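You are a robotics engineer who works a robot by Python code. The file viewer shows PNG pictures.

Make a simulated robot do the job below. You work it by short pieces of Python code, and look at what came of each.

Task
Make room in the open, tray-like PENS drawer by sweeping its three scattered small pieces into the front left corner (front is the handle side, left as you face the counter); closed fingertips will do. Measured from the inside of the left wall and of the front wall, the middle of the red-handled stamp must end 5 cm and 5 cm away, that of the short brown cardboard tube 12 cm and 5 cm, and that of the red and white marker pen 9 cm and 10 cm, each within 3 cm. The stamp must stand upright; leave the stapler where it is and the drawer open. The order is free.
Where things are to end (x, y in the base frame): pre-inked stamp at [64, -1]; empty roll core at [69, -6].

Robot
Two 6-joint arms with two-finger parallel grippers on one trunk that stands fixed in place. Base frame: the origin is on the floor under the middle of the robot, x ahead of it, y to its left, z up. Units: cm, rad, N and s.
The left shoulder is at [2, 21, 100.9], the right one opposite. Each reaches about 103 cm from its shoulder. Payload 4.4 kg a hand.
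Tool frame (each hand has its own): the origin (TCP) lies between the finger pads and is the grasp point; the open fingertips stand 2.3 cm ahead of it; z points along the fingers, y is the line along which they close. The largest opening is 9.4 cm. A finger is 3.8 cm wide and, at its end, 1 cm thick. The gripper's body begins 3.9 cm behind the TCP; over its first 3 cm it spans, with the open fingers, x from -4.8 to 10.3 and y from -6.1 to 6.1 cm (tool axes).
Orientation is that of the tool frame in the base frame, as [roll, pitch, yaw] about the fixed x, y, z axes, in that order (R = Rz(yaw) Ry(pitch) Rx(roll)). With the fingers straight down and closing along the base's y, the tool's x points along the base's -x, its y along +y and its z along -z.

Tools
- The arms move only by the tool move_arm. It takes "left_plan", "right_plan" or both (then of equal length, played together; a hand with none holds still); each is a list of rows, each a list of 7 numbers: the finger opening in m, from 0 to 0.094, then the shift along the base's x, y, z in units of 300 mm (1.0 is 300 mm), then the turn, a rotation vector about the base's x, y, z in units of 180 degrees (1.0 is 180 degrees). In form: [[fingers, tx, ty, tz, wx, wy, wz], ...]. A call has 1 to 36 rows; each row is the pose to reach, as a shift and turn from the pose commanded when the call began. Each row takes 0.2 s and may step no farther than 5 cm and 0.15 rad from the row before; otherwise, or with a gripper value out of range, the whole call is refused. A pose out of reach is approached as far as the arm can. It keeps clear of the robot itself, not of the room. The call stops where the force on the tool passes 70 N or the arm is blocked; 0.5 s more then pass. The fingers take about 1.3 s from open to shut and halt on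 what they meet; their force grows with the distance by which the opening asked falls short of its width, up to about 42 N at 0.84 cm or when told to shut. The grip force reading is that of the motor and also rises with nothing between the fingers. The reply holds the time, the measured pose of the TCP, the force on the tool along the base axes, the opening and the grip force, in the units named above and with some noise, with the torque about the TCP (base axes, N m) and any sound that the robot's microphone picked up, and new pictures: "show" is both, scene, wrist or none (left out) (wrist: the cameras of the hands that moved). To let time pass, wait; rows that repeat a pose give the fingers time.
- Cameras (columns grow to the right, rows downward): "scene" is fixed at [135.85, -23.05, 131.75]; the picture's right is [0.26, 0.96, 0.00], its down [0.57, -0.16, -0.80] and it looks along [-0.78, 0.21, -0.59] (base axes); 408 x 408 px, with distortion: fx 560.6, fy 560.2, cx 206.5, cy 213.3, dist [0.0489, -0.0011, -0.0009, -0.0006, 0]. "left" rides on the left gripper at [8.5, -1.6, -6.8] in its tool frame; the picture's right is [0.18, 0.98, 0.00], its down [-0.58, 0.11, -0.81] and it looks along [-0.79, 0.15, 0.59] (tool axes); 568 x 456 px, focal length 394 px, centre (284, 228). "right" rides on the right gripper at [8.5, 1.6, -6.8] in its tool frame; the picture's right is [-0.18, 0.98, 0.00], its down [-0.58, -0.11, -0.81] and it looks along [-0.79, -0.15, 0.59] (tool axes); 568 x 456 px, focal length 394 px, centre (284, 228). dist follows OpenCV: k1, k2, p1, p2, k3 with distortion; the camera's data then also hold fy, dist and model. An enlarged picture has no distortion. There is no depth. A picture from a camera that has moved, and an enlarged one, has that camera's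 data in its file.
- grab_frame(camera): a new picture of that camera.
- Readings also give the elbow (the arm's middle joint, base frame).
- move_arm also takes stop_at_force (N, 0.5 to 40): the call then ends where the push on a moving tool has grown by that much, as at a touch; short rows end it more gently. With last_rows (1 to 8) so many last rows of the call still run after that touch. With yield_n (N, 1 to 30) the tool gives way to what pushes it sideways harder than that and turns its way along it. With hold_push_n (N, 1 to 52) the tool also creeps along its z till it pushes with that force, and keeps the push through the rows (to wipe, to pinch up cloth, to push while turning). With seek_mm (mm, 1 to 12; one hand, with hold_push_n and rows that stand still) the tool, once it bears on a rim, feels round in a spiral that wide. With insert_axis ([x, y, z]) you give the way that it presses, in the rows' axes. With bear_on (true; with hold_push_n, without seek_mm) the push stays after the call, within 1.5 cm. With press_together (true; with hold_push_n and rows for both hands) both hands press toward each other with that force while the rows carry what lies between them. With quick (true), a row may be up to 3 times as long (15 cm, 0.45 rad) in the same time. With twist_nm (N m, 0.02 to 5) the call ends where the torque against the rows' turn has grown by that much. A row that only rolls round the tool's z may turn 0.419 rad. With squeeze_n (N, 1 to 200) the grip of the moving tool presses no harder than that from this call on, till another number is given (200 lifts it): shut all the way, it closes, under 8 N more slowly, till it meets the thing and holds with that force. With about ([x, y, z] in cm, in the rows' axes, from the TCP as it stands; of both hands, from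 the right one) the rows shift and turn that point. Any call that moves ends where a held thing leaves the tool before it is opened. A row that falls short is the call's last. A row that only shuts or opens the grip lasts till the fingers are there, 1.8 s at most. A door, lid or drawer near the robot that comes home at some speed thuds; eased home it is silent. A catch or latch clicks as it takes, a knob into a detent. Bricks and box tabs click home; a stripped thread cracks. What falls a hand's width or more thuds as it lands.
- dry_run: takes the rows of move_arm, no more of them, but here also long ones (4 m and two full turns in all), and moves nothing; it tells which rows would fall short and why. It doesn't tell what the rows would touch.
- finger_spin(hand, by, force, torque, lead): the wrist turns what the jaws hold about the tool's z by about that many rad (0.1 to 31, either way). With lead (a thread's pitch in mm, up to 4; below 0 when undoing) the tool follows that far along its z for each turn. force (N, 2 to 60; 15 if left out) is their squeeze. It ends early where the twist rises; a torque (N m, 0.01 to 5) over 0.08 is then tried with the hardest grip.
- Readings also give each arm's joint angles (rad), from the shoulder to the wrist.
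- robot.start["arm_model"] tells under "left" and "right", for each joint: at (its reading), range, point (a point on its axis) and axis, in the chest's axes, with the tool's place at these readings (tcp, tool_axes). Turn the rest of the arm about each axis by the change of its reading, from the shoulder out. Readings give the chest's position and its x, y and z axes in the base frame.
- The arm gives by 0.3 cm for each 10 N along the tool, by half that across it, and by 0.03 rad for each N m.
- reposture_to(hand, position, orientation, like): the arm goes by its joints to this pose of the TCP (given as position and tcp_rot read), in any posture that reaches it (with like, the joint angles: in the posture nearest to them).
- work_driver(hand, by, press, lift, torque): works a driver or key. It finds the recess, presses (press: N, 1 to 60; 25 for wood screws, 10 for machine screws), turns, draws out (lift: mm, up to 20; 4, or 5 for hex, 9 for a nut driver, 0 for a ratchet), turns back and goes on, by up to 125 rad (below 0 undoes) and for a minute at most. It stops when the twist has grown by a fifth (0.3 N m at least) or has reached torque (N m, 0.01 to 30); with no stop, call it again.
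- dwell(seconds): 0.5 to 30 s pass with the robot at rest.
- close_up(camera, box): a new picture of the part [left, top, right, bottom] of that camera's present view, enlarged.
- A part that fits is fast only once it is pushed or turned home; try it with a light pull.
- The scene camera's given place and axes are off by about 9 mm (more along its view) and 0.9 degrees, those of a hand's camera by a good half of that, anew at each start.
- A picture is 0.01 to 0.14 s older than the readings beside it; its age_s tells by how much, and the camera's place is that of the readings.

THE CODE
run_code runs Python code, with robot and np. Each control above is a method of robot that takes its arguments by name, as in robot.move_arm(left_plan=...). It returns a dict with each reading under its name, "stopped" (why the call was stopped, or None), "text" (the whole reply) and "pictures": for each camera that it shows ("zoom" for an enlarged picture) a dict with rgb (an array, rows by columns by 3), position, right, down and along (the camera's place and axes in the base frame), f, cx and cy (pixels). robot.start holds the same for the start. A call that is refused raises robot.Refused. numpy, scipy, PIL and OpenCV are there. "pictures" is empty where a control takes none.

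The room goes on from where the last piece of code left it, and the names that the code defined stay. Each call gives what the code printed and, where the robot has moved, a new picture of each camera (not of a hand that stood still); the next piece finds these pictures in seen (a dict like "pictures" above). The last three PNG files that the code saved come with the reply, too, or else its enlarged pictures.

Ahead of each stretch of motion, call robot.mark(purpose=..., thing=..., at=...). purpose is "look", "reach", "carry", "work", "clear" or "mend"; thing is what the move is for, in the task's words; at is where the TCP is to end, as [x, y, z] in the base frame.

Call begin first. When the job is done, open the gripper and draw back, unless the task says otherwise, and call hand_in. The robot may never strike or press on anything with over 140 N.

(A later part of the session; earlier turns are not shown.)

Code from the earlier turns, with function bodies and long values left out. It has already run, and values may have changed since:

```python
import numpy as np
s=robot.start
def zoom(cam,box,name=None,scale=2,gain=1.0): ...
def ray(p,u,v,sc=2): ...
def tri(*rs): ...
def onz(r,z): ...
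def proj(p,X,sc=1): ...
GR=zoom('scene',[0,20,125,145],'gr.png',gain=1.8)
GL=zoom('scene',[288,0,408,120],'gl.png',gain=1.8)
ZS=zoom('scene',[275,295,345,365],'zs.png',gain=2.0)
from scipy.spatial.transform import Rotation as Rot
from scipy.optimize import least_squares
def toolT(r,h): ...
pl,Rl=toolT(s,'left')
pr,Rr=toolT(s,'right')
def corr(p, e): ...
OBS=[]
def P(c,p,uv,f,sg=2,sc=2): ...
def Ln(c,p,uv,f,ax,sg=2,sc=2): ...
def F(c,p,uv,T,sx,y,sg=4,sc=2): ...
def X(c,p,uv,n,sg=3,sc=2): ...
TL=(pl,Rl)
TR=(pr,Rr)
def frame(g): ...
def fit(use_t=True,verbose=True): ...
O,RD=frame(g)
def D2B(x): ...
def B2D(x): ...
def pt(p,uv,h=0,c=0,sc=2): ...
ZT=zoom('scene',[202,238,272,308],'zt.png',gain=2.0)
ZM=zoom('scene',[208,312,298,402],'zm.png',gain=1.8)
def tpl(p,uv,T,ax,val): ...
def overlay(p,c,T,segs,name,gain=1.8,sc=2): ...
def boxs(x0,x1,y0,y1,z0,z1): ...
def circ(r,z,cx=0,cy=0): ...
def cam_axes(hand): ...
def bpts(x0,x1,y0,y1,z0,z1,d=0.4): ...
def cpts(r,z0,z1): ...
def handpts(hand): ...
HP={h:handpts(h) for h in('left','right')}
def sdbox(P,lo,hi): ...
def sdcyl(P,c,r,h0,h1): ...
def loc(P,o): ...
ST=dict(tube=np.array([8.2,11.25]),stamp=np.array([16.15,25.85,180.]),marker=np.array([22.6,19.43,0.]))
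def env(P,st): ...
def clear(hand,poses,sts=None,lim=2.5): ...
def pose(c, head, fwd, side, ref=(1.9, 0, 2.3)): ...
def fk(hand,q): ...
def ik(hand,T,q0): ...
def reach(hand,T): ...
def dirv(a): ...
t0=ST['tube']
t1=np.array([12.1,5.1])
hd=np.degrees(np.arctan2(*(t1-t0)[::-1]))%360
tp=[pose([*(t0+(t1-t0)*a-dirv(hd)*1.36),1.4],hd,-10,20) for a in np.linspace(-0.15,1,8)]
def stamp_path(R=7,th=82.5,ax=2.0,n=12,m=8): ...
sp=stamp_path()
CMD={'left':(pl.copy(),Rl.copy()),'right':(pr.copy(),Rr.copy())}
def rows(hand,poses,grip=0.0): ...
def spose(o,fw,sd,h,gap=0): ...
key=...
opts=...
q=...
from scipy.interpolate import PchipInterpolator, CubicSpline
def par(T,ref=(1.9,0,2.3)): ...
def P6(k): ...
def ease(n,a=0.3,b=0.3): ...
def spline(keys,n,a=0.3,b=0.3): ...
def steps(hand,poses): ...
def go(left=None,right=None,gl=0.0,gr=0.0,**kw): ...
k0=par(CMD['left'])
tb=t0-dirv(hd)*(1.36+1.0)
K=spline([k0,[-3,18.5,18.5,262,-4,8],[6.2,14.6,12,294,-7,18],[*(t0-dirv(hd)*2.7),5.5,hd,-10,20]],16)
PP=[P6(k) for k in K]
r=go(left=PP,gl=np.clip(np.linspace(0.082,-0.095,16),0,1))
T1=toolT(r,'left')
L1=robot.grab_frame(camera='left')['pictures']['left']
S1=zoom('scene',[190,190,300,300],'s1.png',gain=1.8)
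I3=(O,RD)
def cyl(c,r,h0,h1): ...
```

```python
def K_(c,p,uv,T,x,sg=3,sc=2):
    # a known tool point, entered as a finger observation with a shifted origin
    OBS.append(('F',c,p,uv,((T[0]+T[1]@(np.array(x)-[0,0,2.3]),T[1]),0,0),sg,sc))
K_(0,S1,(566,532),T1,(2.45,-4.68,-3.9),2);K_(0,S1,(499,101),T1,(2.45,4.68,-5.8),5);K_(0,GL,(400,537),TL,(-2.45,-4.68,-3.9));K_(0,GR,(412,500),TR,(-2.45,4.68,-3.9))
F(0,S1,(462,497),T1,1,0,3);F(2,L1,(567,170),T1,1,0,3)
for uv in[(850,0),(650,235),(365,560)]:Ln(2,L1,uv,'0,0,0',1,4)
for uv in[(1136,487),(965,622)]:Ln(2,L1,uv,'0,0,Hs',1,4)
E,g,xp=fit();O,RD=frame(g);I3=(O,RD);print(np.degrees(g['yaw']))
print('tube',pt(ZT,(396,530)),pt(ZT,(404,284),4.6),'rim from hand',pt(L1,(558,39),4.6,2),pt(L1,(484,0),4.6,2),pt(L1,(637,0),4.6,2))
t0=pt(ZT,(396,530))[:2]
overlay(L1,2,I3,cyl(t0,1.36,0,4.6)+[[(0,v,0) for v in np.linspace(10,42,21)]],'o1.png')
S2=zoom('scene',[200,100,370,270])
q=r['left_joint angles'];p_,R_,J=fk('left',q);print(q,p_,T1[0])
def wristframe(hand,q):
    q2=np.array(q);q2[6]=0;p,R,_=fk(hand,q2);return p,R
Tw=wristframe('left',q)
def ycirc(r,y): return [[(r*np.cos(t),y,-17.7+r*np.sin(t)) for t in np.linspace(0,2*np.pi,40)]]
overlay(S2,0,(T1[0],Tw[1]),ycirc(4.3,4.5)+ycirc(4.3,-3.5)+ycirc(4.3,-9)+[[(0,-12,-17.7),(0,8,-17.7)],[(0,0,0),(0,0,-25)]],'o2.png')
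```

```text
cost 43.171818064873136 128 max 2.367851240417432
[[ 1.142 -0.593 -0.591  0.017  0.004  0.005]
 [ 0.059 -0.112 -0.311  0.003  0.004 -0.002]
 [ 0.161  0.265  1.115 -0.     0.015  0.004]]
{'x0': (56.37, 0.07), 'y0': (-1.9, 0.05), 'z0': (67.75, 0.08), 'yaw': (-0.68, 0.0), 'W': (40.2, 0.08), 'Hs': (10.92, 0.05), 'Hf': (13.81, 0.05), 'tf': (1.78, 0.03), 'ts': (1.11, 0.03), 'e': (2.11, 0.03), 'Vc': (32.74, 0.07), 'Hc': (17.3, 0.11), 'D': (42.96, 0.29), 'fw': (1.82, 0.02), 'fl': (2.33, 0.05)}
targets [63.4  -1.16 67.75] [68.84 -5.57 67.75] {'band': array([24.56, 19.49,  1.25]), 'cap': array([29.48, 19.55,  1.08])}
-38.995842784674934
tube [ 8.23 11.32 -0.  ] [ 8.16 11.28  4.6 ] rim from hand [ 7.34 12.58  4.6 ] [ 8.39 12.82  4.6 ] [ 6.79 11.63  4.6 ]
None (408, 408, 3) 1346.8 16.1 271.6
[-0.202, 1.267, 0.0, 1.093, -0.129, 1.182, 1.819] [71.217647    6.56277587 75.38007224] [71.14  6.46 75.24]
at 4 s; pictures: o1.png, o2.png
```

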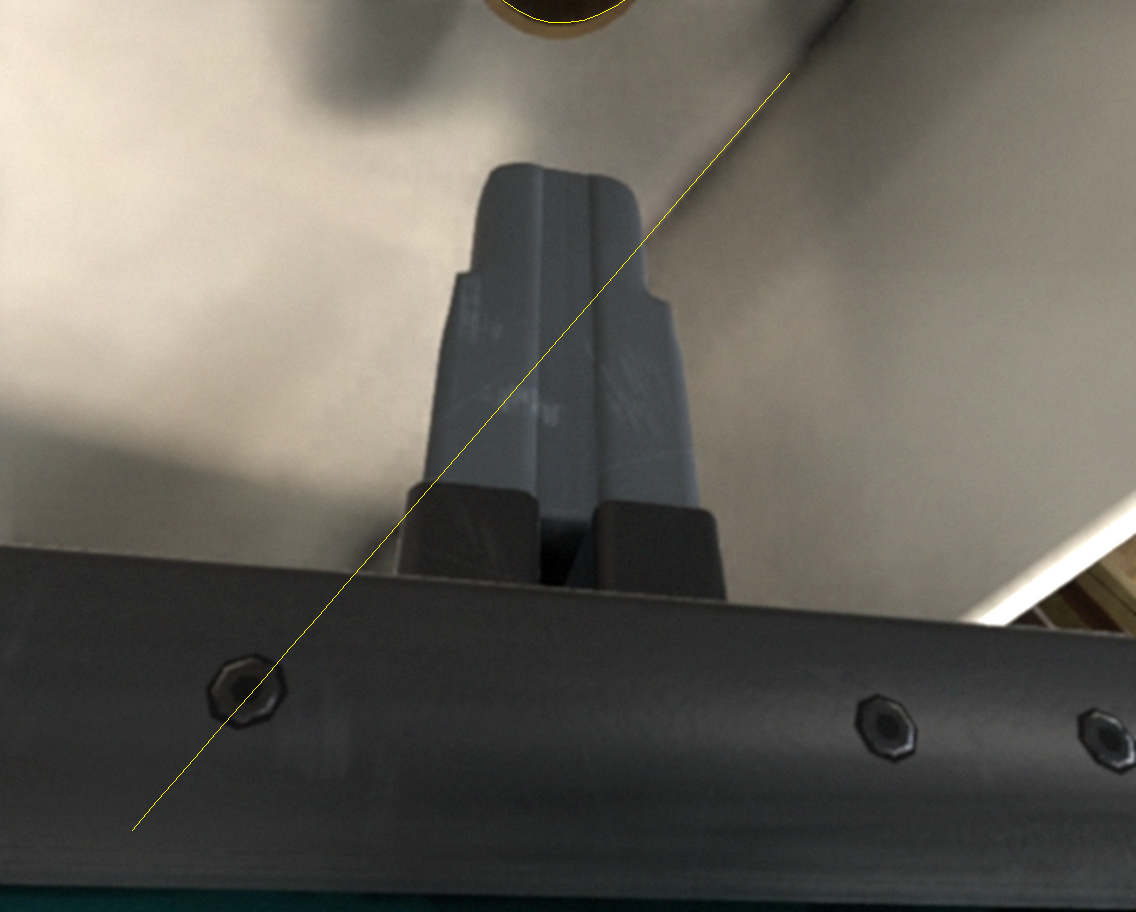

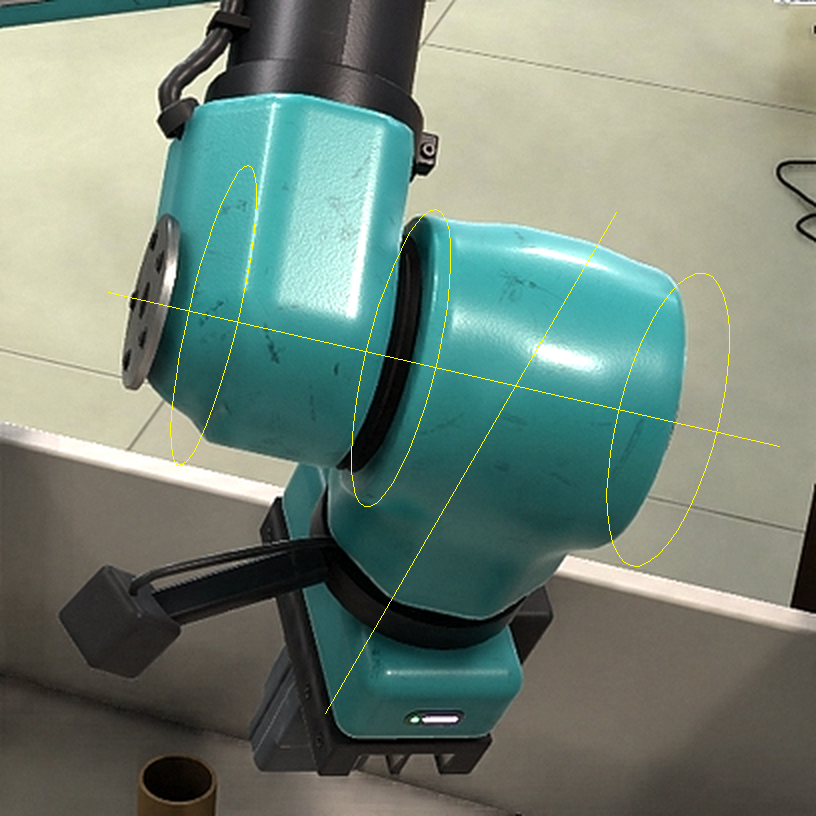

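```python
QJ={'left':r['left_joint angles'],'right':s['right_joint angles']}
HS={'left':[-1],'right':[1,-1]}
def tube_pts(a,b,r):
    d=(b-a)/np.linalg.norm(b-a);e1=np.cross(d,[0.3,0.5,0.81]);e1/=np.linalg.norm(e1);e2=np.cross(d,e1)
    t=np.linspace(0,2*np.pi,32,endpoint=False);ring=r*(np.outer(np.cos(t),e1)+np.outer(np.sin(t),e2))
    return np.concatenate([a+(b-a)*f+ring for f in np.linspace(0,1,int(np.linalg.norm(b-a)/0.7)+2)])
def armpts(hand,q):
    p,R,J=fk(hand,q);W=J[5];y=wristframe(hand,q)[1][:,1];fa=J[4]-W;fa/=np.linalg.norm(fa)
    out={'motor':tube_pts(W-3.7*y,W+3.7*y,4.3)}
    for sg in HS[hand]:
        out['hous%d'%sg]=np.r_[tube_pts(W+sg*3.7*y,W+sg*9*y,4.2),tube_pts(W+sg*9*y,W+sg*11.2*y,3.2),tube_pts(W+sg*7*y,W+sg*7*y+fa*12,4.2),tube_pts(W+sg*7*y+fa*12,W+sg*5*y+fa*30,4.5)]
    return out
def env(P,st):
    return {'floor':P[:,2],'lwall':sdbox(P,(-1.2,0,0),(0,43,11)),'rwall':sdbox(P,(40,0,0),(41.3,43,11)),'front':sdbox(P,(-2.1,-1.8,-3),(42.3,0,13.9)),
     'counter':sdbox(P,(-60,32.6,13.8),(60,90,17.4)),'stapler':sdbox(P,(22.8,28.2,0),(38,32,6)),
     'tube':sdcyl(P,st['tube'],1.36,0,4.7),'sbase':sdbox(loc(P,st['stamp']),(-2.9,-1.6,0),(2.9,1.6,2)),
     'knob':np.minimum(sdcyl(P,st['stamp'],1.4,5,6.8),sdcyl(P,st['stamp'],1.15,2,7.35)),
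     'marker':sdbox(loc(P,st['marker']),(-6.75,-.95,0),(6.75,.95,1.9))}
def clear(hand,poses,sts=None,lim=2.5):
    best={};q=QJ[hand];qs=[]
    for i,(p,R) in enumerate(poses):
        st=ST if sts is None else {**ST,**(sts if isinstance(sts,dict) else sts[i])}
        q,e=ik(hand,(p,R),q);qs.append(q)
        parts={n:p+Pn@R.T for n,Pn in HP[hand].items()};parts.update(armpts(hand,q))
        for n,Pn in parts.items():
            for k,d in env((Pn-O)@RD,st).items():
                m=d.min();kk=k+'/'+n
                if kk not in best or m<best[kk][0]: best[kk]=(round(m,2),i)
    qs=np.array(qs)
    return {k:v for k,v in best.items() if v[0]<lim},np.round(qs.min(0),2),np.round(qs.max(0),2)
ST['tube']=t0=np.array([8.2,11.38])
ST['stamp']=np.r_[(pt(ZS,(414,455),2)[:2]+(pt(ZS,(226,590),2)[:2]+pt(ZS,(594,335),2)[:2])/2)/2,180.]
ST['marker']=np.r_[(pt(ZM,(268,739),0.95)+pt(ZM,(552,120),0.9))[:2]/2,0.];print(ST)
t1=np.array([12.1,5.1]);hd=np.degrees(np.arctan2(*(t1-t0)[::-1]))%360
k0=par(CMD['left']);print(k0,hd)
for e_ in [(-10,20),(-13,14),(-15,10)]:
    K=spline([k0,[*(t0-dirv(hd)*2.6),2.6,hd,-10,20],[*(t0-dirv(hd)*1.7),1.55,hd,-10,20],[*(t1-dirv(hd)*1.33),1.55,hd,*e_]],16,0.2,0.3)
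    PP=[P6(k) for k in K];print(e_,steps('left',PP),clear('left',PP,{'tube':t1},lim=4))
```

```text
{'tube': array([ 8.2 , 11.38]), 'stamp': array([ 16.2025,  26.04  , 180.    ]), 'marker': array([22.64, 19.58,  0.  ])}
[  6.85334315  13.47079786   5.76336198 302.08723066 -10.          20.        ] 301.8410711276639
(-10, 20) (0.95, 0.001, 78.3) ({'floor/tip': (0.59, 15), 'lwall/tip': (3.86, 2), 'tube/tip': (-0.03, 15), 'floor/finger': (2.6, 15), 'tube/finger': (0.37, 15), 'lwall/body': (1.71, 3), 'tube/body': (3.04, 15), 'front/cam': (1.88, 15)}, array([-0.29,  1.27,  0.  ,  1.  , -0.14,  1.15,  1.81]), array([-0.19,  1.39,  0.  ,  1.09, -0.09,  1.18,  1.89]))
(-13, 14) (0.96, 0.018, 77.5) ({'floor/tip': (0.48, 15), 'lwall/tip': (3.86, 2), 'tube/tip': (-0.03, 15), 'floor/finger': (2.57, 15), 'tube/finger': (0.49, 15), 'lwall/body': (1.71, 3), 'tube/body': (3.1, 15), 'front/cam': (1.86, 15)}, array([-0.28,  1.27,  0.  ,  1.05, -0.14,  0.98,  1.81]), array([-0.19,  1.35,  0.  ,  1.12, -0.08,  1.18,  1.86]))
(-15, 10) (0.97, 0.029, 77.6) ({'floor/tip': (0.41, 15), 'lwall/tip': (3.86, 2), 'tube/tip': (-0.03, 15), 'floor/finger': (2.53, 15), 'tube/finger': (0.57, 15), 'lwall/body': (1.71, 3), 'tube/body': (3.15, 15), 'front/cam': (1.82, 15)}, array([-0.28,  1.27,  0.  ,  1.05, -0.14,  0.87,  1.81]), array([-0.19,  1.34,  0.  ,  1.19, -0.06,  1.18,  1.84]))
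at 4 s; pictures: none, as the robot has not moved
```

```python
K=spline([k0,[*(t0-dirv(hd)*2.55),2.5,hd,-10,20],[*(t0-dirv(hd)*1.75),1.5,hd,-10,20],[*(t0-dirv(hd)*0.8),1.5,hd,-10,20]],7,0.25,0.6)
r=go(left=[P6(k) for k in K]);QJ['left']=r['left_joint angles']
L2=robot.grab_frame(camera='left')['pictures']['left'];S3=zoom('scene',[202,238,272,308])
tn=t0+dirv(hd)*0.53
overlay(L2,2,I3,cyl(tn,1.36,0,4.6)+[[(0,v,0) for v in np.linspace(10,42,21)]],'o1.png');overlay(S3,0,I3,cyl(tn,1.36,0,4.6),'o2.png',2.2)
```

```text
stopped None t 5.5
left want [  7.78  12.06   1.5  301.84 -10.    20.  ] is [  7.64  12.1    1.48 301.93 -10.06  19.86] F [-0.1, -0.2, -0.4] w 0.0 32.8
None (408, 408, 3) 3270.9 26.0 -144.5
at 6 s; pictures: scene, left, o1.png, o2.png
```

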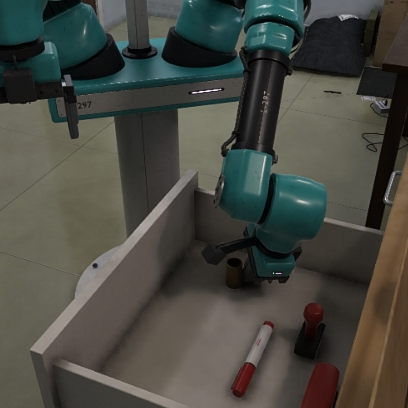

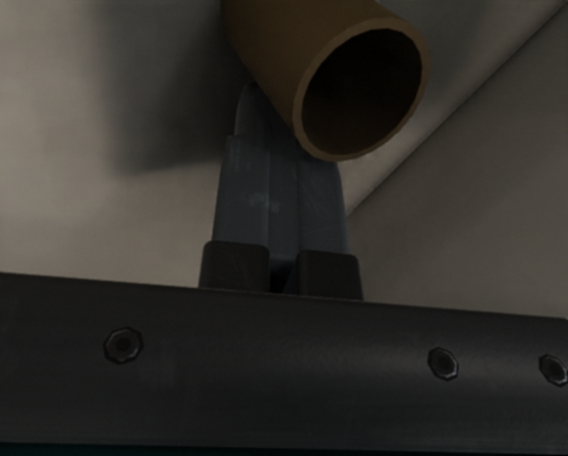

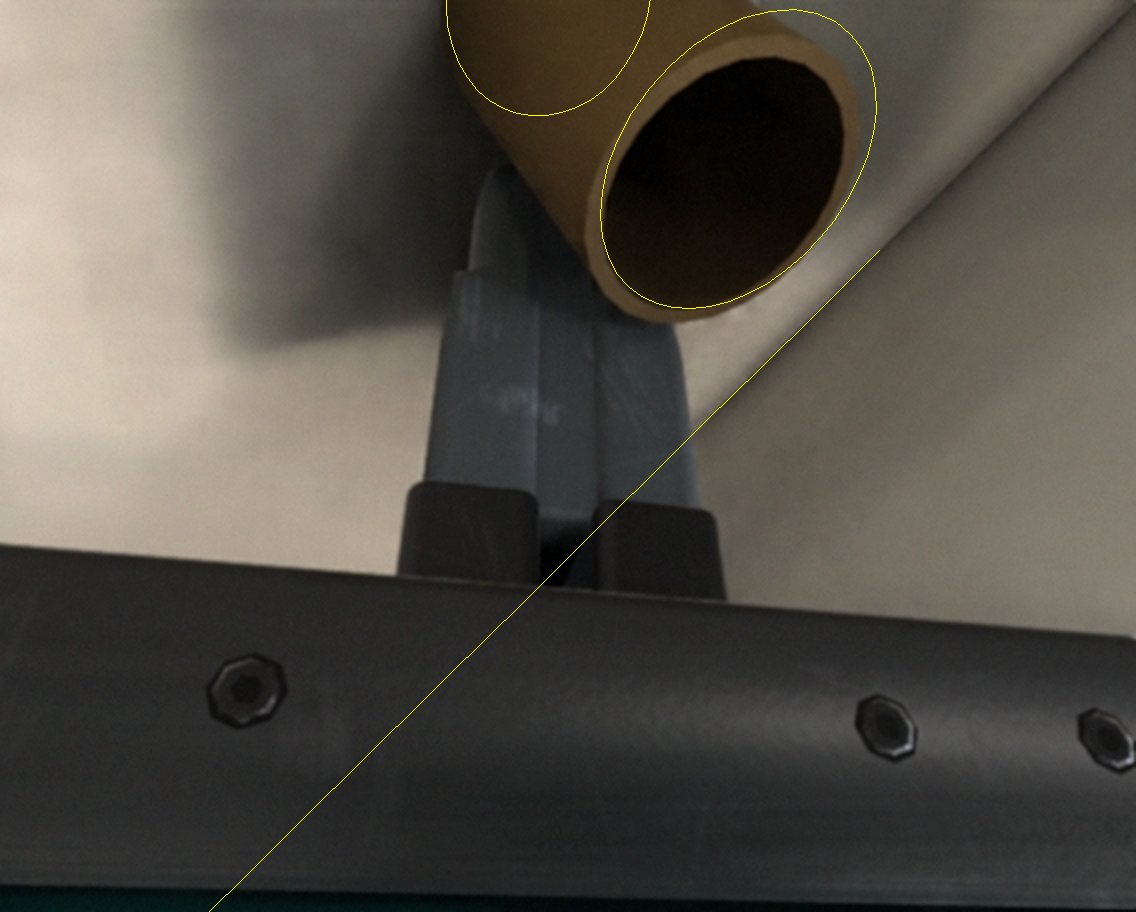

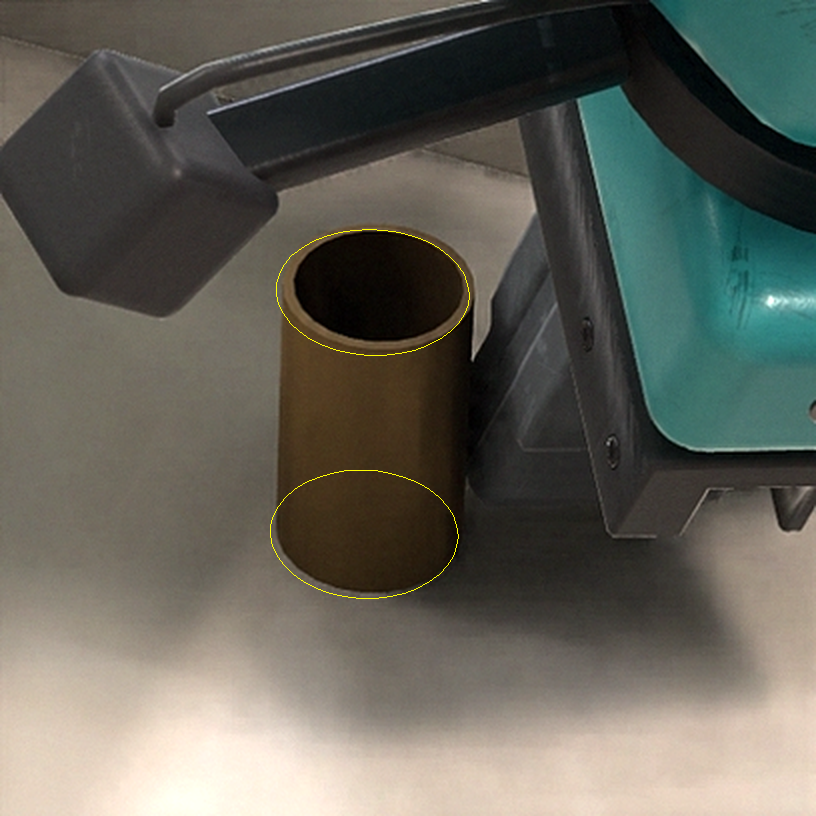

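```python
k0=par(CMD['left']);ke=[*(t1-dirv(hd)*1.25),1.5,hd,-10,20]
robot.mark(purpose='work',thing='short brown cardboard tube',at=P6(ke)[0].round(1).tolist())
K=spline([k0,ke],11,0.25,0.35)
r=go(left=[P6(k) for k in K]);QJ['left']=r['left_joint angles']
L2=robot.grab_frame(camera='left')['pictures']['left'];S3=zoom('scene',[150,225,240,315])
overlay(L2,2,I3,cyl(t1,1.36,0,4.6)+[[(0,v,0) for v in np.linspace(5,42,21)]],'o1.png');overlay(S3,0,I3,cyl(t1,1.36,0,4.6),'o2.png',2.2)
```

```text
stopped None t 8.0
left want [ 11.44   6.16   1.5  301.84 -10.    20.  ] is [ 11.47   6.23   1.58 302.07  -9.92  19.64] F [-0.2, 0.3, -0.8] w 0.0 32.9
None (408, 408, 3) 2543.1 256.1 -53.3
at 8 s; pictures: scene, left, o1.png, o2.png
```

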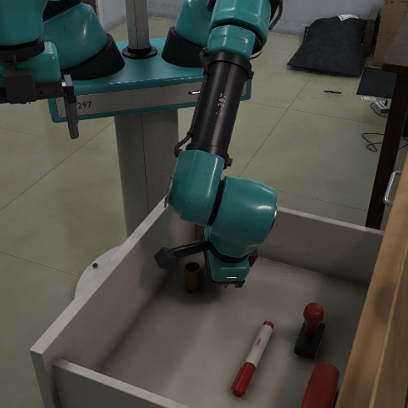

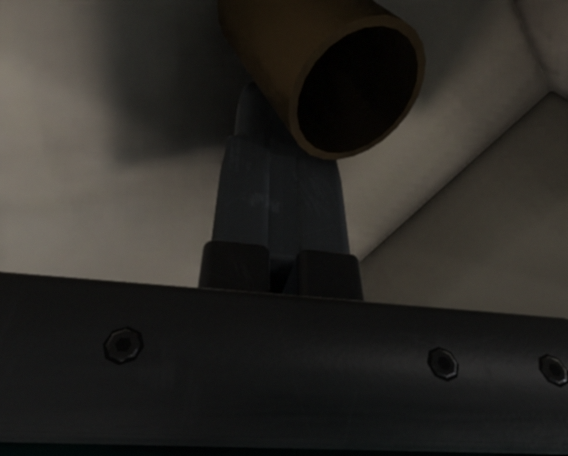

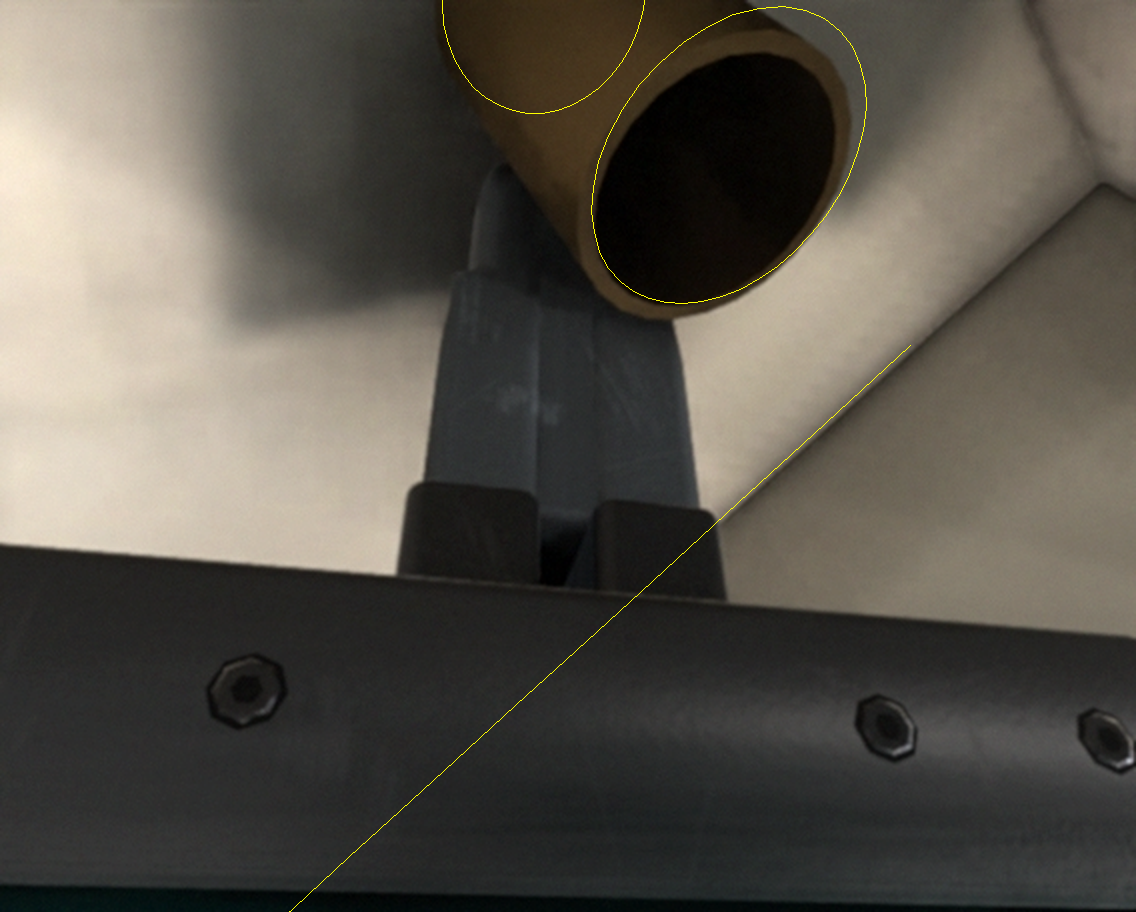

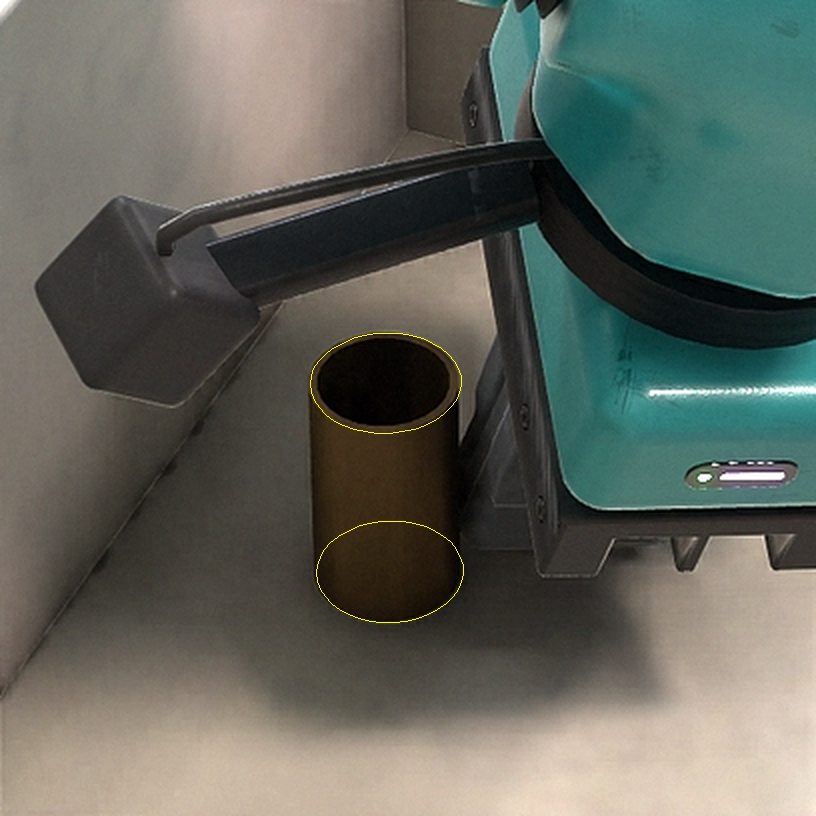

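```python
ST['tube']=t1
def skey(o,fw,sd,h,gap=0,lat=0):
    hc=np.interp(fw,[-1,1],[0,1.85-h])
    c=o[:2]-dirv(o[2])*(2.85+gap+hc*np.tan(np.radians(max(fw,0))))+dirv(o[2]+90)*(lat-hc*np.tan(np.radians(sd)))
    return np.r_[c,h,o[2],fw,sd]
def stamp_path(o0,R,th,ax,vend,n=40,m=40):
    a0=o0[:2]+dirv(o0[2])*ax;cc=a0+dirv(o0[2]+90)*R
    out=[np.r_[cc+dirv(t-90)*R-dirv(t)*ax,t] for t in np.linspace(o0[2],th,n)]
    e=out[-1];Ls=(e[1]-vend)/-dirv(e[2])[1]
    return out,[np.r_[e[:2]+dirv(e[2])*l,e[2]] for l in np.linspace(0,Ls,m+1)[1:]]
k0=par(CMD['left']);kh=skey(ST['stamp'],8,22,3.0,0.8)
K=spline([k0,[10.9,7.8,1.9,299,-10,20],[13.5,14,4.2,260,-5,20],[18.2,21.8,4.8,205,3,22],[19.9,25.2,4.0,184,7,22],kh],20,0.2,0.25)
PP=[P6(k) for k in K];print(np.round(K,1));print(steps('left',PP),clear('left',PP,lim=3))
arc,lin=stamp_path(ST['stamp'],7,264,2.4,5.6,12,6);print(arc[-1],lin[-1])
SP=[P6(skey(o,np.interp(o[2],[180,232,264],[8,7,4]),np.interp(o[2],[180,202,232,264],[22,20,12,9]),0.9)) for o in arc]
SL=[P6(skey(o,f,9,h)) for o,f,h in zip(lin,np.linspace(2,-15,6),np.linspace(0.9,1.45,6))]
print(steps('left',SP),clear('left',SP,[{'stamp':o} for o in arc],3));print(clear('left',SL,[{'stamp':o} for o in lin],3))
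print(robot.dry_run(left_plan=rows('left',PP+[P6(skey(ST['stamp'],8,22,1.0,0.6))]+SP))['text'])
```

```text
[[ 11.3   6.5   1.6 301.4 -10.   20. ]
 [ 10.9   7.5   1.8 299.7 -10.   20. ]
 [ 11.    8.9   2.3 295.3  -9.8  20. ]
 [ 11.4  10.2   2.8 288.5  -9.1  20. ]
 [ 11.9  11.3   3.3 280.8  -8.   20. ]
 [ 12.5  12.3   3.7 272.8  -6.9  20. ]
 [ 13.1  13.3   4.1 264.8  -5.7  20. ]
 [ 13.7  14.5   4.3 257.   -4.6  20. ]
 [ 14.4  15.6   4.4 249.1  -3.5  20.2]
 [ 15.   16.7   4.5 241.3  -2.4  20.5]
 [ 15.7  17.8   4.6 233.4  -1.3  20.9]
 [ 16.4  18.8   4.7 225.6  -0.2  21.4]
 [ 17.1  19.9   4.8 217.7   1.   21.7]
 [ 17.8  21.1   4.8 210.    2.2  22. ]
 [ 18.4  22.2   4.8 202.4   3.5  22. ]
 [ 19.1  23.4   4.6 195.3   4.7  22. ]
 [ 19.7  24.5   4.3 188.9   5.9  22. ]
 [ 19.9  25.3   3.9 183.4   7.1  22. ]
 [ 19.8  25.5   3.2 180.8   7.8  22. ]
 [ 19.7  25.6   3.  180.    8.   22. ]]
(1.57, 0.148, 86.2) ({'floor/tip': (0.62, 0), 'stapler/tip': (1.86, 19), 'tube/tip': (0.27, 0), 'sbase/tip': (0.86, 19), 'knob/tip': (1.79, 15), 'marker/tip': (1.92, 7), 'floor/finger': (2.63, 0), 'stapler/finger': (2.4, 19), 'tube/finger': (0.67, 0), 'sbase/finger': (2.79, 19), 'knob/finger': (1.63, 19), 'knob/body': (2.2, 19), 'front/cam': (2.1, 0)}, array([-0.32,  1.39,  0.  ,  0.28, -0.87,  0.85,  0.06]), array([-0.25,  1.69,  0.  ,  1.  , -0.1 ,  1.64,  1.88]))
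[  7.09171504  22.15855179 264.        ] [  5.35134112   5.6        264.        ]
(19.72, 2.25, 84.5) ({'floor/tip': (0.53, 0), 'stapler/tip': (0.99, 1), 'sbase/tip': (-0.09, 5), 'knob/tip': (1.51, 0), 'floor/finger': (2.51, 0), 'stapler/finger': (1.33, 1), 'sbase/finger': (0.52, 0), 'knob/finger': (0.68, 0), 'counter/body': (1.24, 7), 'stapler/body': (2.0, 4), 'knob/body': (0.29, 5), 'marker/body': (2.83, 0), 'knob/cam': (2.96, 6), 'counter/wrist': (1.93, 9), 'counter/motor': (2.33, 10), 'lwall/hous-1': (2.38, 11), 'front/hous-1': (0.41, 11)}, array([-0.24,  1.81,  0.  , -0.42, -0.72,  1.14, -0.29]), array([-0.14,  1.99,  0.  ,  0.07, -0.5 ,  1.7 ,  0.9 ]))
({'floor/tip': (0.32, 5), 'sbase/tip': (-0.05, 5), 'knob/tip': (1.65, 0), 'floor/finger': (2.46, 5), 'sbase/finger': (0.96, 0), 'knob/finger': (1.14, 0), 'lwall/body': (2.04, 5), 'knob/body': (0.69, 0), 'front/cam': (1.16, 5)}, array([-0.26,  1.29,  0.  ,  1.09, -0.57,  0.97,  1.27]), array([-0.16,  1.33,  0.  ,  1.25, -0.21,  0.98,  1.34]))
left hand would fall short: row 9, 10, 11, 12, 13, 14, 15 (row 9: the arm is stretched; short by 1.2 cm and 0.105 rad; another posture of the arm reaches the last pose)
at 8 s; pictures: scene
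```

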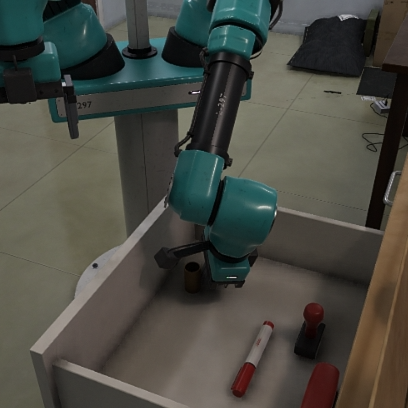

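```python
def ik(hand,T,q0):
    idx=[0,1,3,4,5,6]
    def f(x):
        q=np.zeros(7);q[idx]=x;p,R,_=fk(hand,q);return np.r_[p-T[0],20*Rot.from_matrix(R@T[1].T).as_rotvec()]
    x0=np.array(q0)[idx];x0[2]=max(x0[2],0.45)
    o=least_squares(f,x0,bounds=([-4,-4,0.3,-4,-4,-4],[4]*6));q=np.zeros(7);q[idx]=o.x;return q,np.abs(o.fun).max()
kh=skey(ST['stamp'],8,22,3.0,0.8)
K=spline([k0,[10.9,7.8,1.9,299,-9,18],[13.2,13.5,4.2,260,0,12],[17.8,21.3,4.8,205,7,17],[19.9,25.0,4.0,184,8,21.5],kh],21,0.2,0.25)
PP=[P6(k) for k in K];print(steps('left',PP),clear('left',PP,lim=3))
SP=[P6(skey(o,np.interp(o[2],[180,210,232,264],[8,7.5,6,3]),np.interp(o[2],[180,202,232,264],[22,19,13,9]),1.1)) for o in arc]
print(steps('left',SP),clear('left',SP,[{'stamp':o} for o in arc],3))
d=robot.dry_run(left_plan=rows('left',PP+[P6(skey(ST['stamp'],8,22,1.1,0.6))]+SP))['text'];print(d)
```

```text
(1.39, 0.147, 84.1) ({'floor/tip': (0.63, 0), 'stapler/tip': (1.86, 20), 'tube/tip': (0.23, 0), 'sbase/tip': (0.86, 20), 'knob/tip': (1.79, 20), 'marker/tip': (2.42, 8), 'floor/finger': (2.64, 0), 'stapler/finger': (2.4, 20), 'tube/finger': (0.62, 0), 'sbase/finger': (2.79, 20), 'knob/finger': (1.63, 20), 'knob/body': (2.2, 20), 'front/cam': (2.0, 0)}, array([-0.31,  1.37,  0.  ,  0.67, -0.87,  0.85,  0.06]), array([-0.25,  1.54,  0.  ,  1.02, -0.1 ,  1.18,  1.88]))
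(19.64, 2.25, 84.4) ({'floor/tip': (0.73, 0), 'stapler/tip': (1.02, 1), 'sbase/tip': (-0.1, 0), 'knob/tip': (1.49, 1), 'floor/finger': (2.71, 0), 'stapler/finger': (1.37, 1), 'sbase/finger': (0.73, 0), 'knob/finger': (0.66, 2), 'counter/body': (1.19, 7), 'stapler/body': (2.2, 4), 'knob/body': (0.32, 0), 'counter/wrist': (1.78, 9), 'counter/motor': (2.55, 10)}, array([-0.23,  1.36,  0.  ,  0.61, -0.88,  0.83,  0.06]), array([-0.14,  1.58,  0.  ,  0.99, -0.57,  1.09,  1.29]))
every row is in reach
at 8 s; pictures: scene
```

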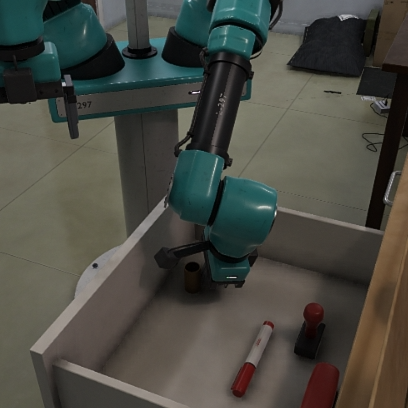

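```python
robot.mark(purpose='reach',thing='red-handled stamp',at=P6(skey(ST['stamp'],8,22,1.1,0.3))[0].round(1).tolist())
r=go(left=PP);QJ['left']=r['left_joint angles'];T2=toolT(r,'left')
def stampsegs(o):
    R=Rot.from_euler('z',o[2],degrees=True).as_matrix()
    return [[R@np.array(x)+[o[0],o[1],0] for x in sg] for sg in boxs(-2.9,2.9,-1.6,1.6,0.3,2)]+circ(1.38,6.3,*o[:2])+circ(0.95,7.3,*o[:2])
L3=robot.grab_frame(camera='left')['pictures']['left'];S4=zoom('scene',[250,275,370,395])
overlay(L3,2,I3,stampsegs(ST['stamp']),'o1.png',2.5);overlay(S4,0,T2,boxs(-1.85,1.85,-1,1,2.3,0)+boxs(-2.45,2.45,-4.68,4.68,-3.9,-9),'o2.png',2)
```

```text
stopped None t 12.5
left want [ 19.69  25.58   3.   180.     8.    22.  ] is [ 19.5   25.74   2.95 180.11   8.04  22.01] F [0.1, 0.0, 0.7] w 0.0 32.7
None (408, 408, 3) 1913.9 -148.1 -210.2
at 13 s; pictures: scene, left, o1.png, o2.png
```

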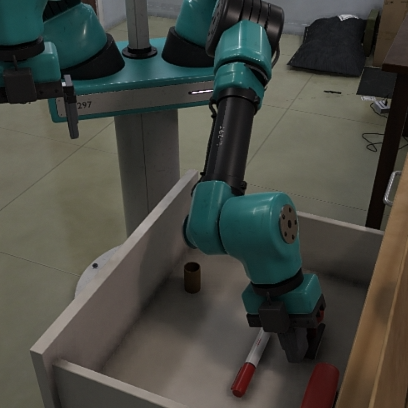

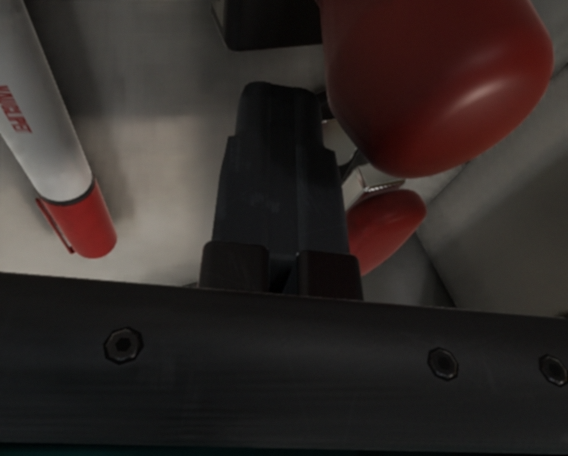

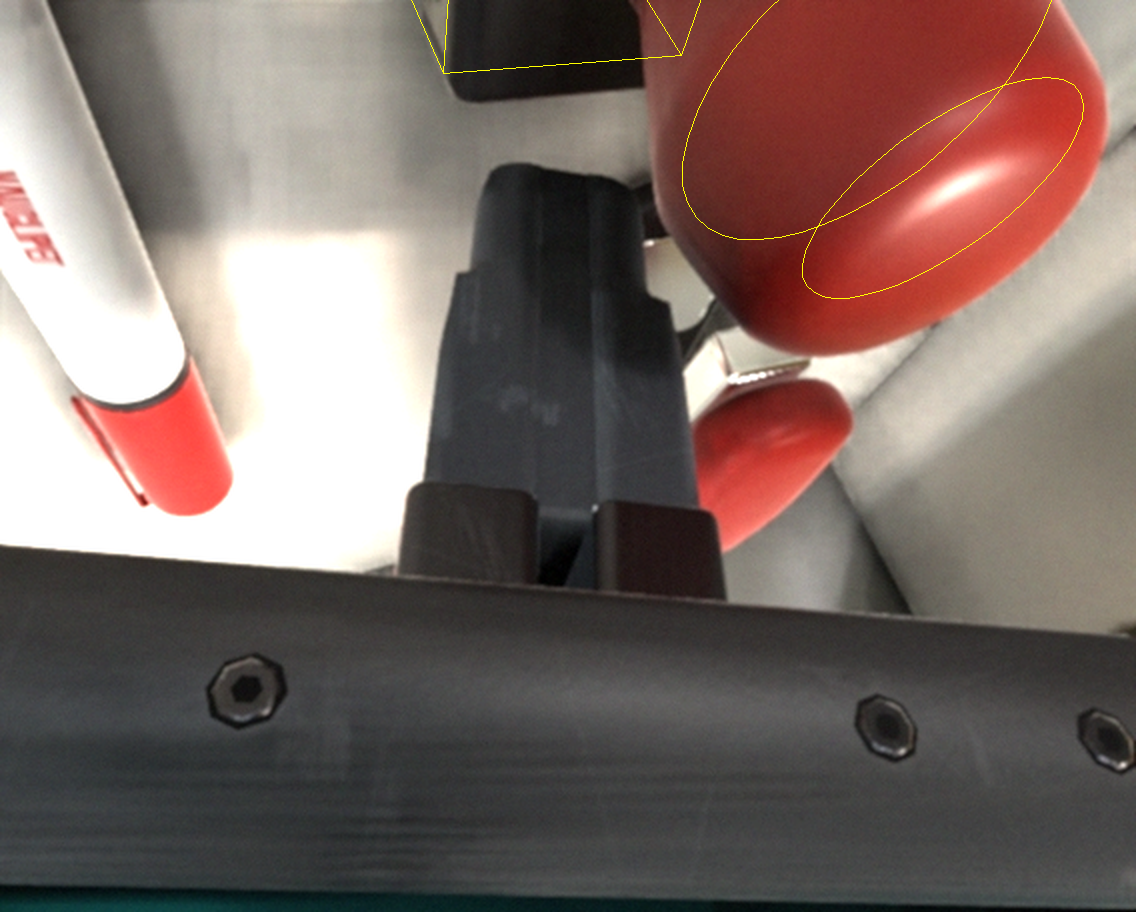

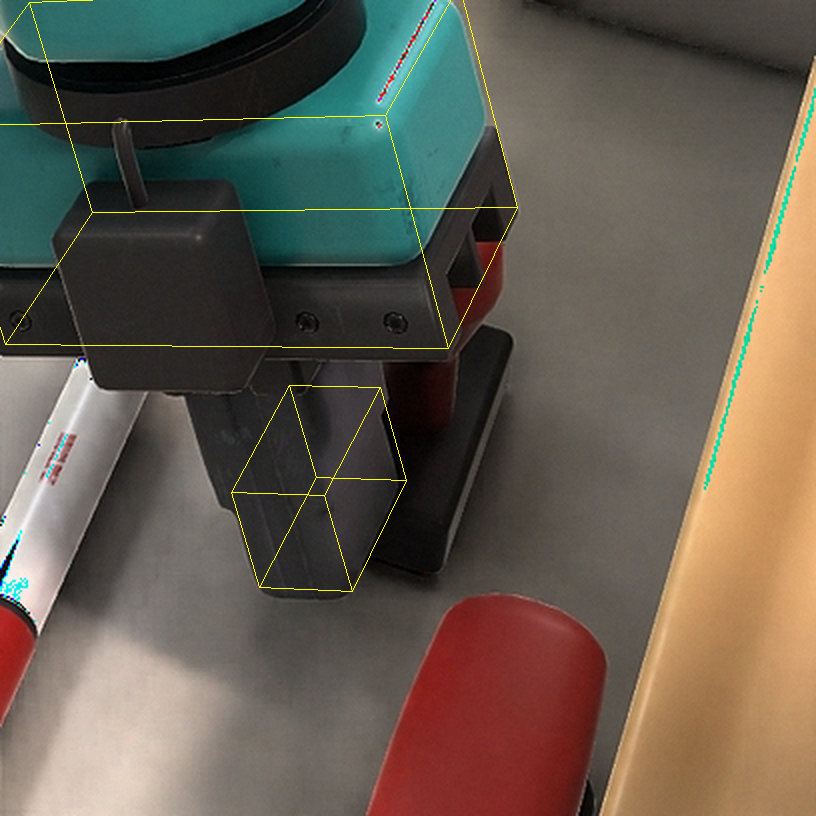

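```python
def grab(cam,n=8):
    ps=[robot.grab_frame(camera=cam)['pictures'][cam] for _ in range(n)]
    p=dict(ps[0])
    for k in('position','right','down','along'): p[k]=np.mean([x[k] for x in ps],0)
    p['rgb']=np.mean([x['rgb'] for x in ps],0);p['sd']=np.std([x['position'] for x in ps],0)
    return p
def tool_from_cam(p,hand):
    c0,C=cam_axes(hand);M=np.array([p['right'],p['down'],p['along']]).T@np.linalg.inv(C);U,_,Vt=np.linalg.svd(M);R=U@Vt
    return p['position']-R@c0,R
print(robot.grab_frame(camera='left')['text'])
print(par(tool_from_cam(L3,'left')))
L3=grab('left');print(L3['sd'],par(tool_from_cam(L3,'left')))
def tri2(*a): 
    x,e=tri(*[ray(corr(p,E[c]),*uv) for c,p,uv in a]);return np.round(B2D(x),2),e
print('base top corner',tri2((0,ZS,(228,590)),(2,L3,(453,101))))
print('marker band',tri2((0,ZM,(380,490)),(2,L3,(135,375))))
print('clip tip',tri2((0,ZM,(304,495)),(2,L3,(75,398))))
# knob: fit a profile of revolution to its outline in both views
def knobpts(x):
    u,v,top,r1,h1,r2=x
    prof=[(r1,top-h1),(r1*0.985,top-h1+0.2),(r2+0.13,top-0.2),(r2,top-0.03),(r2-0.25,top)]
    return np.array([(u+r*np.cos(t),v+r*np.sin(t),h) for r,h in prof for t in np.linspace(0,2*np.pi,90)])
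from scipy.spatial import ConvexHull
def projN(p,X,sc=2):
    d=X-p['position'];z=d@p['along'];return np.c_[(p['cx']+p['f']*(d@p['right'])/z+.5)*sc-.5,(p['cy']+p['f']*(d@p['down'])/z+.5)*sc-.5]
def sil(p,c,Pd,uv):
    H=ConvexHull(projN(corr(p,E[c]),O+Pd@RD.T));return (np.c_[uv,np.ones(len(uv))]@H.equations.T).max(1)
uvS=np.array([(329,215),(345,155),(380,107),(440,89),(500,102),(550,143),(571,200),(570,250)]);uvL=np.array([(652,170),(680,245),(750,335),(830,355),(940,320),(1050,245),(1105,130),(1090,55)])
o=least_squares(lambda x:np.r_[sil(ZS,0,knobpts(x),uvS)/2,sil(L3,2,knobpts(x),uvL)/4],[16.2,26,7.3,1.38,1.1,0.95]);print(np.round(o.x,2),np.round(o.fun,1))
```

```text
taken
[ 19.67208273  25.77696737   3.10297179 180.07532444   8.03093761  21.95571803]
[0. 0. 0.] [ 19.67208273  25.77696737   3.10297179 180.07532444   8.03093761  21.95571803]
base top corner (array([19.37, 24.52,  2.16]), [0.0, 0.0])
marker band (array([24.74, 19.71,  1.38]), [0.06, 0.06])
clip tip (array([25.24, 18.67,  1.28]), [0.09, 0.09])
[16.48 26.08  7.55  1.48  1.46  1.18] [-1.1  0.8  1.   1.4  0.6 -0.6  1.9  0.8  0.  -0.3 -0.3 -1.2  0.3  1.  -2.8 -0.9]
at 13 s; pictures: none, as the robot has not moved
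```

```python
ST['stamp']=np.array([16.42,26.05,180.]);H0=1.25
def lean(th): return np.interp(th,[180,210,232,264],[8,7.5,6,3]),np.interp(th,[180,202,232,264],[22,19,13,9])
k0=par(CMD['left'])
K=spline([k0,skey(ST['stamp'],8,22,1.7,0.5,0.1),skey(ST['stamp'],8,22,H0,0.15,0.1)],4,0.3,0.4)
PP=[P6(k) for k in K];print(steps('left',PP),clear('left',PP,lim=2)[0])
arc,lin=stamp_path(ST['stamp'],7,263,2.4,5.6,84,6);print(lin[-1])
K2=spline([K[-1]]+[skey(o,*lean(o[2]),H0,0,0.1) for o in arc[2:27:3]],7,0.3,0.3);P2=[P6(k) for k in K2];print(steps('left',P2))
d=robot.dry_run(left_plan=rows('left',PP+P2+[P6(skey(o,*lean(o[2]),H0,0,0.1)) for o in arc[30::6]]))['text'];print(d)
if d.startswith('every'):
    r=go(left=PP)
    if not r['stopped']:
        robot.mark(purpose='work',thing='red-handled stamp',at=P6(skey(lin[-1],-15,9,1.6))[0].round(1).tolist())
        r=go(left=P2);QJ['left']=r['left_joint angles']
    L4=grab('left',3);S5=zoom('scene',[250,265,370,385]);print(arc[26])
    overlay(L4,2,(O+[0,0,0.2],RD),stampsegs(arc[26]),'o1.png',2.5);overlay(S5,0,(O+[0,0,0.2],RD),stampsegs(arc[26]),'o2.png',2.0)
```

```text
(0.65, 0.0, 84.1) {'floor/tip': (0.88, 3), 'stapler/tip': (1.25, 3), 'sbase/tip': (0.04, 3), 'knob/tip': (1.61, 3), 'stapler/finger': (1.81, 3), 'sbase/finger': (0.93, 3), 'knob/finger': (0.84, 3), 'knob/body': (0.52, 3)}
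[  5.31597888   5.6        263.        ]
(1.98, 0.085, 84.6)
every row is in reach
stopped None t 13.7
left want [ 19.5   26.19   1.25 180.     8.    22.  ] is [ 19.58  26.38   1.21 180.11   8.04  22.01] F [0.1, -1.6, 1.3] w 0.0 32.7
stopped None t 15.4
left want [ 15.7   27.77   1.25 206.     7.57  18.2 ] is [ 15.65  27.88   1.29 205.83   7.84  18.15] F [0.5, 0.0, 0.5] w 0.0 32.7
None (408, 408, 3) 1912.6 -147.8 -176.1
[ 13.10850768  26.39364908 206.        ]
at 15 s; pictures: scene, left, o1.png, o2.png
```

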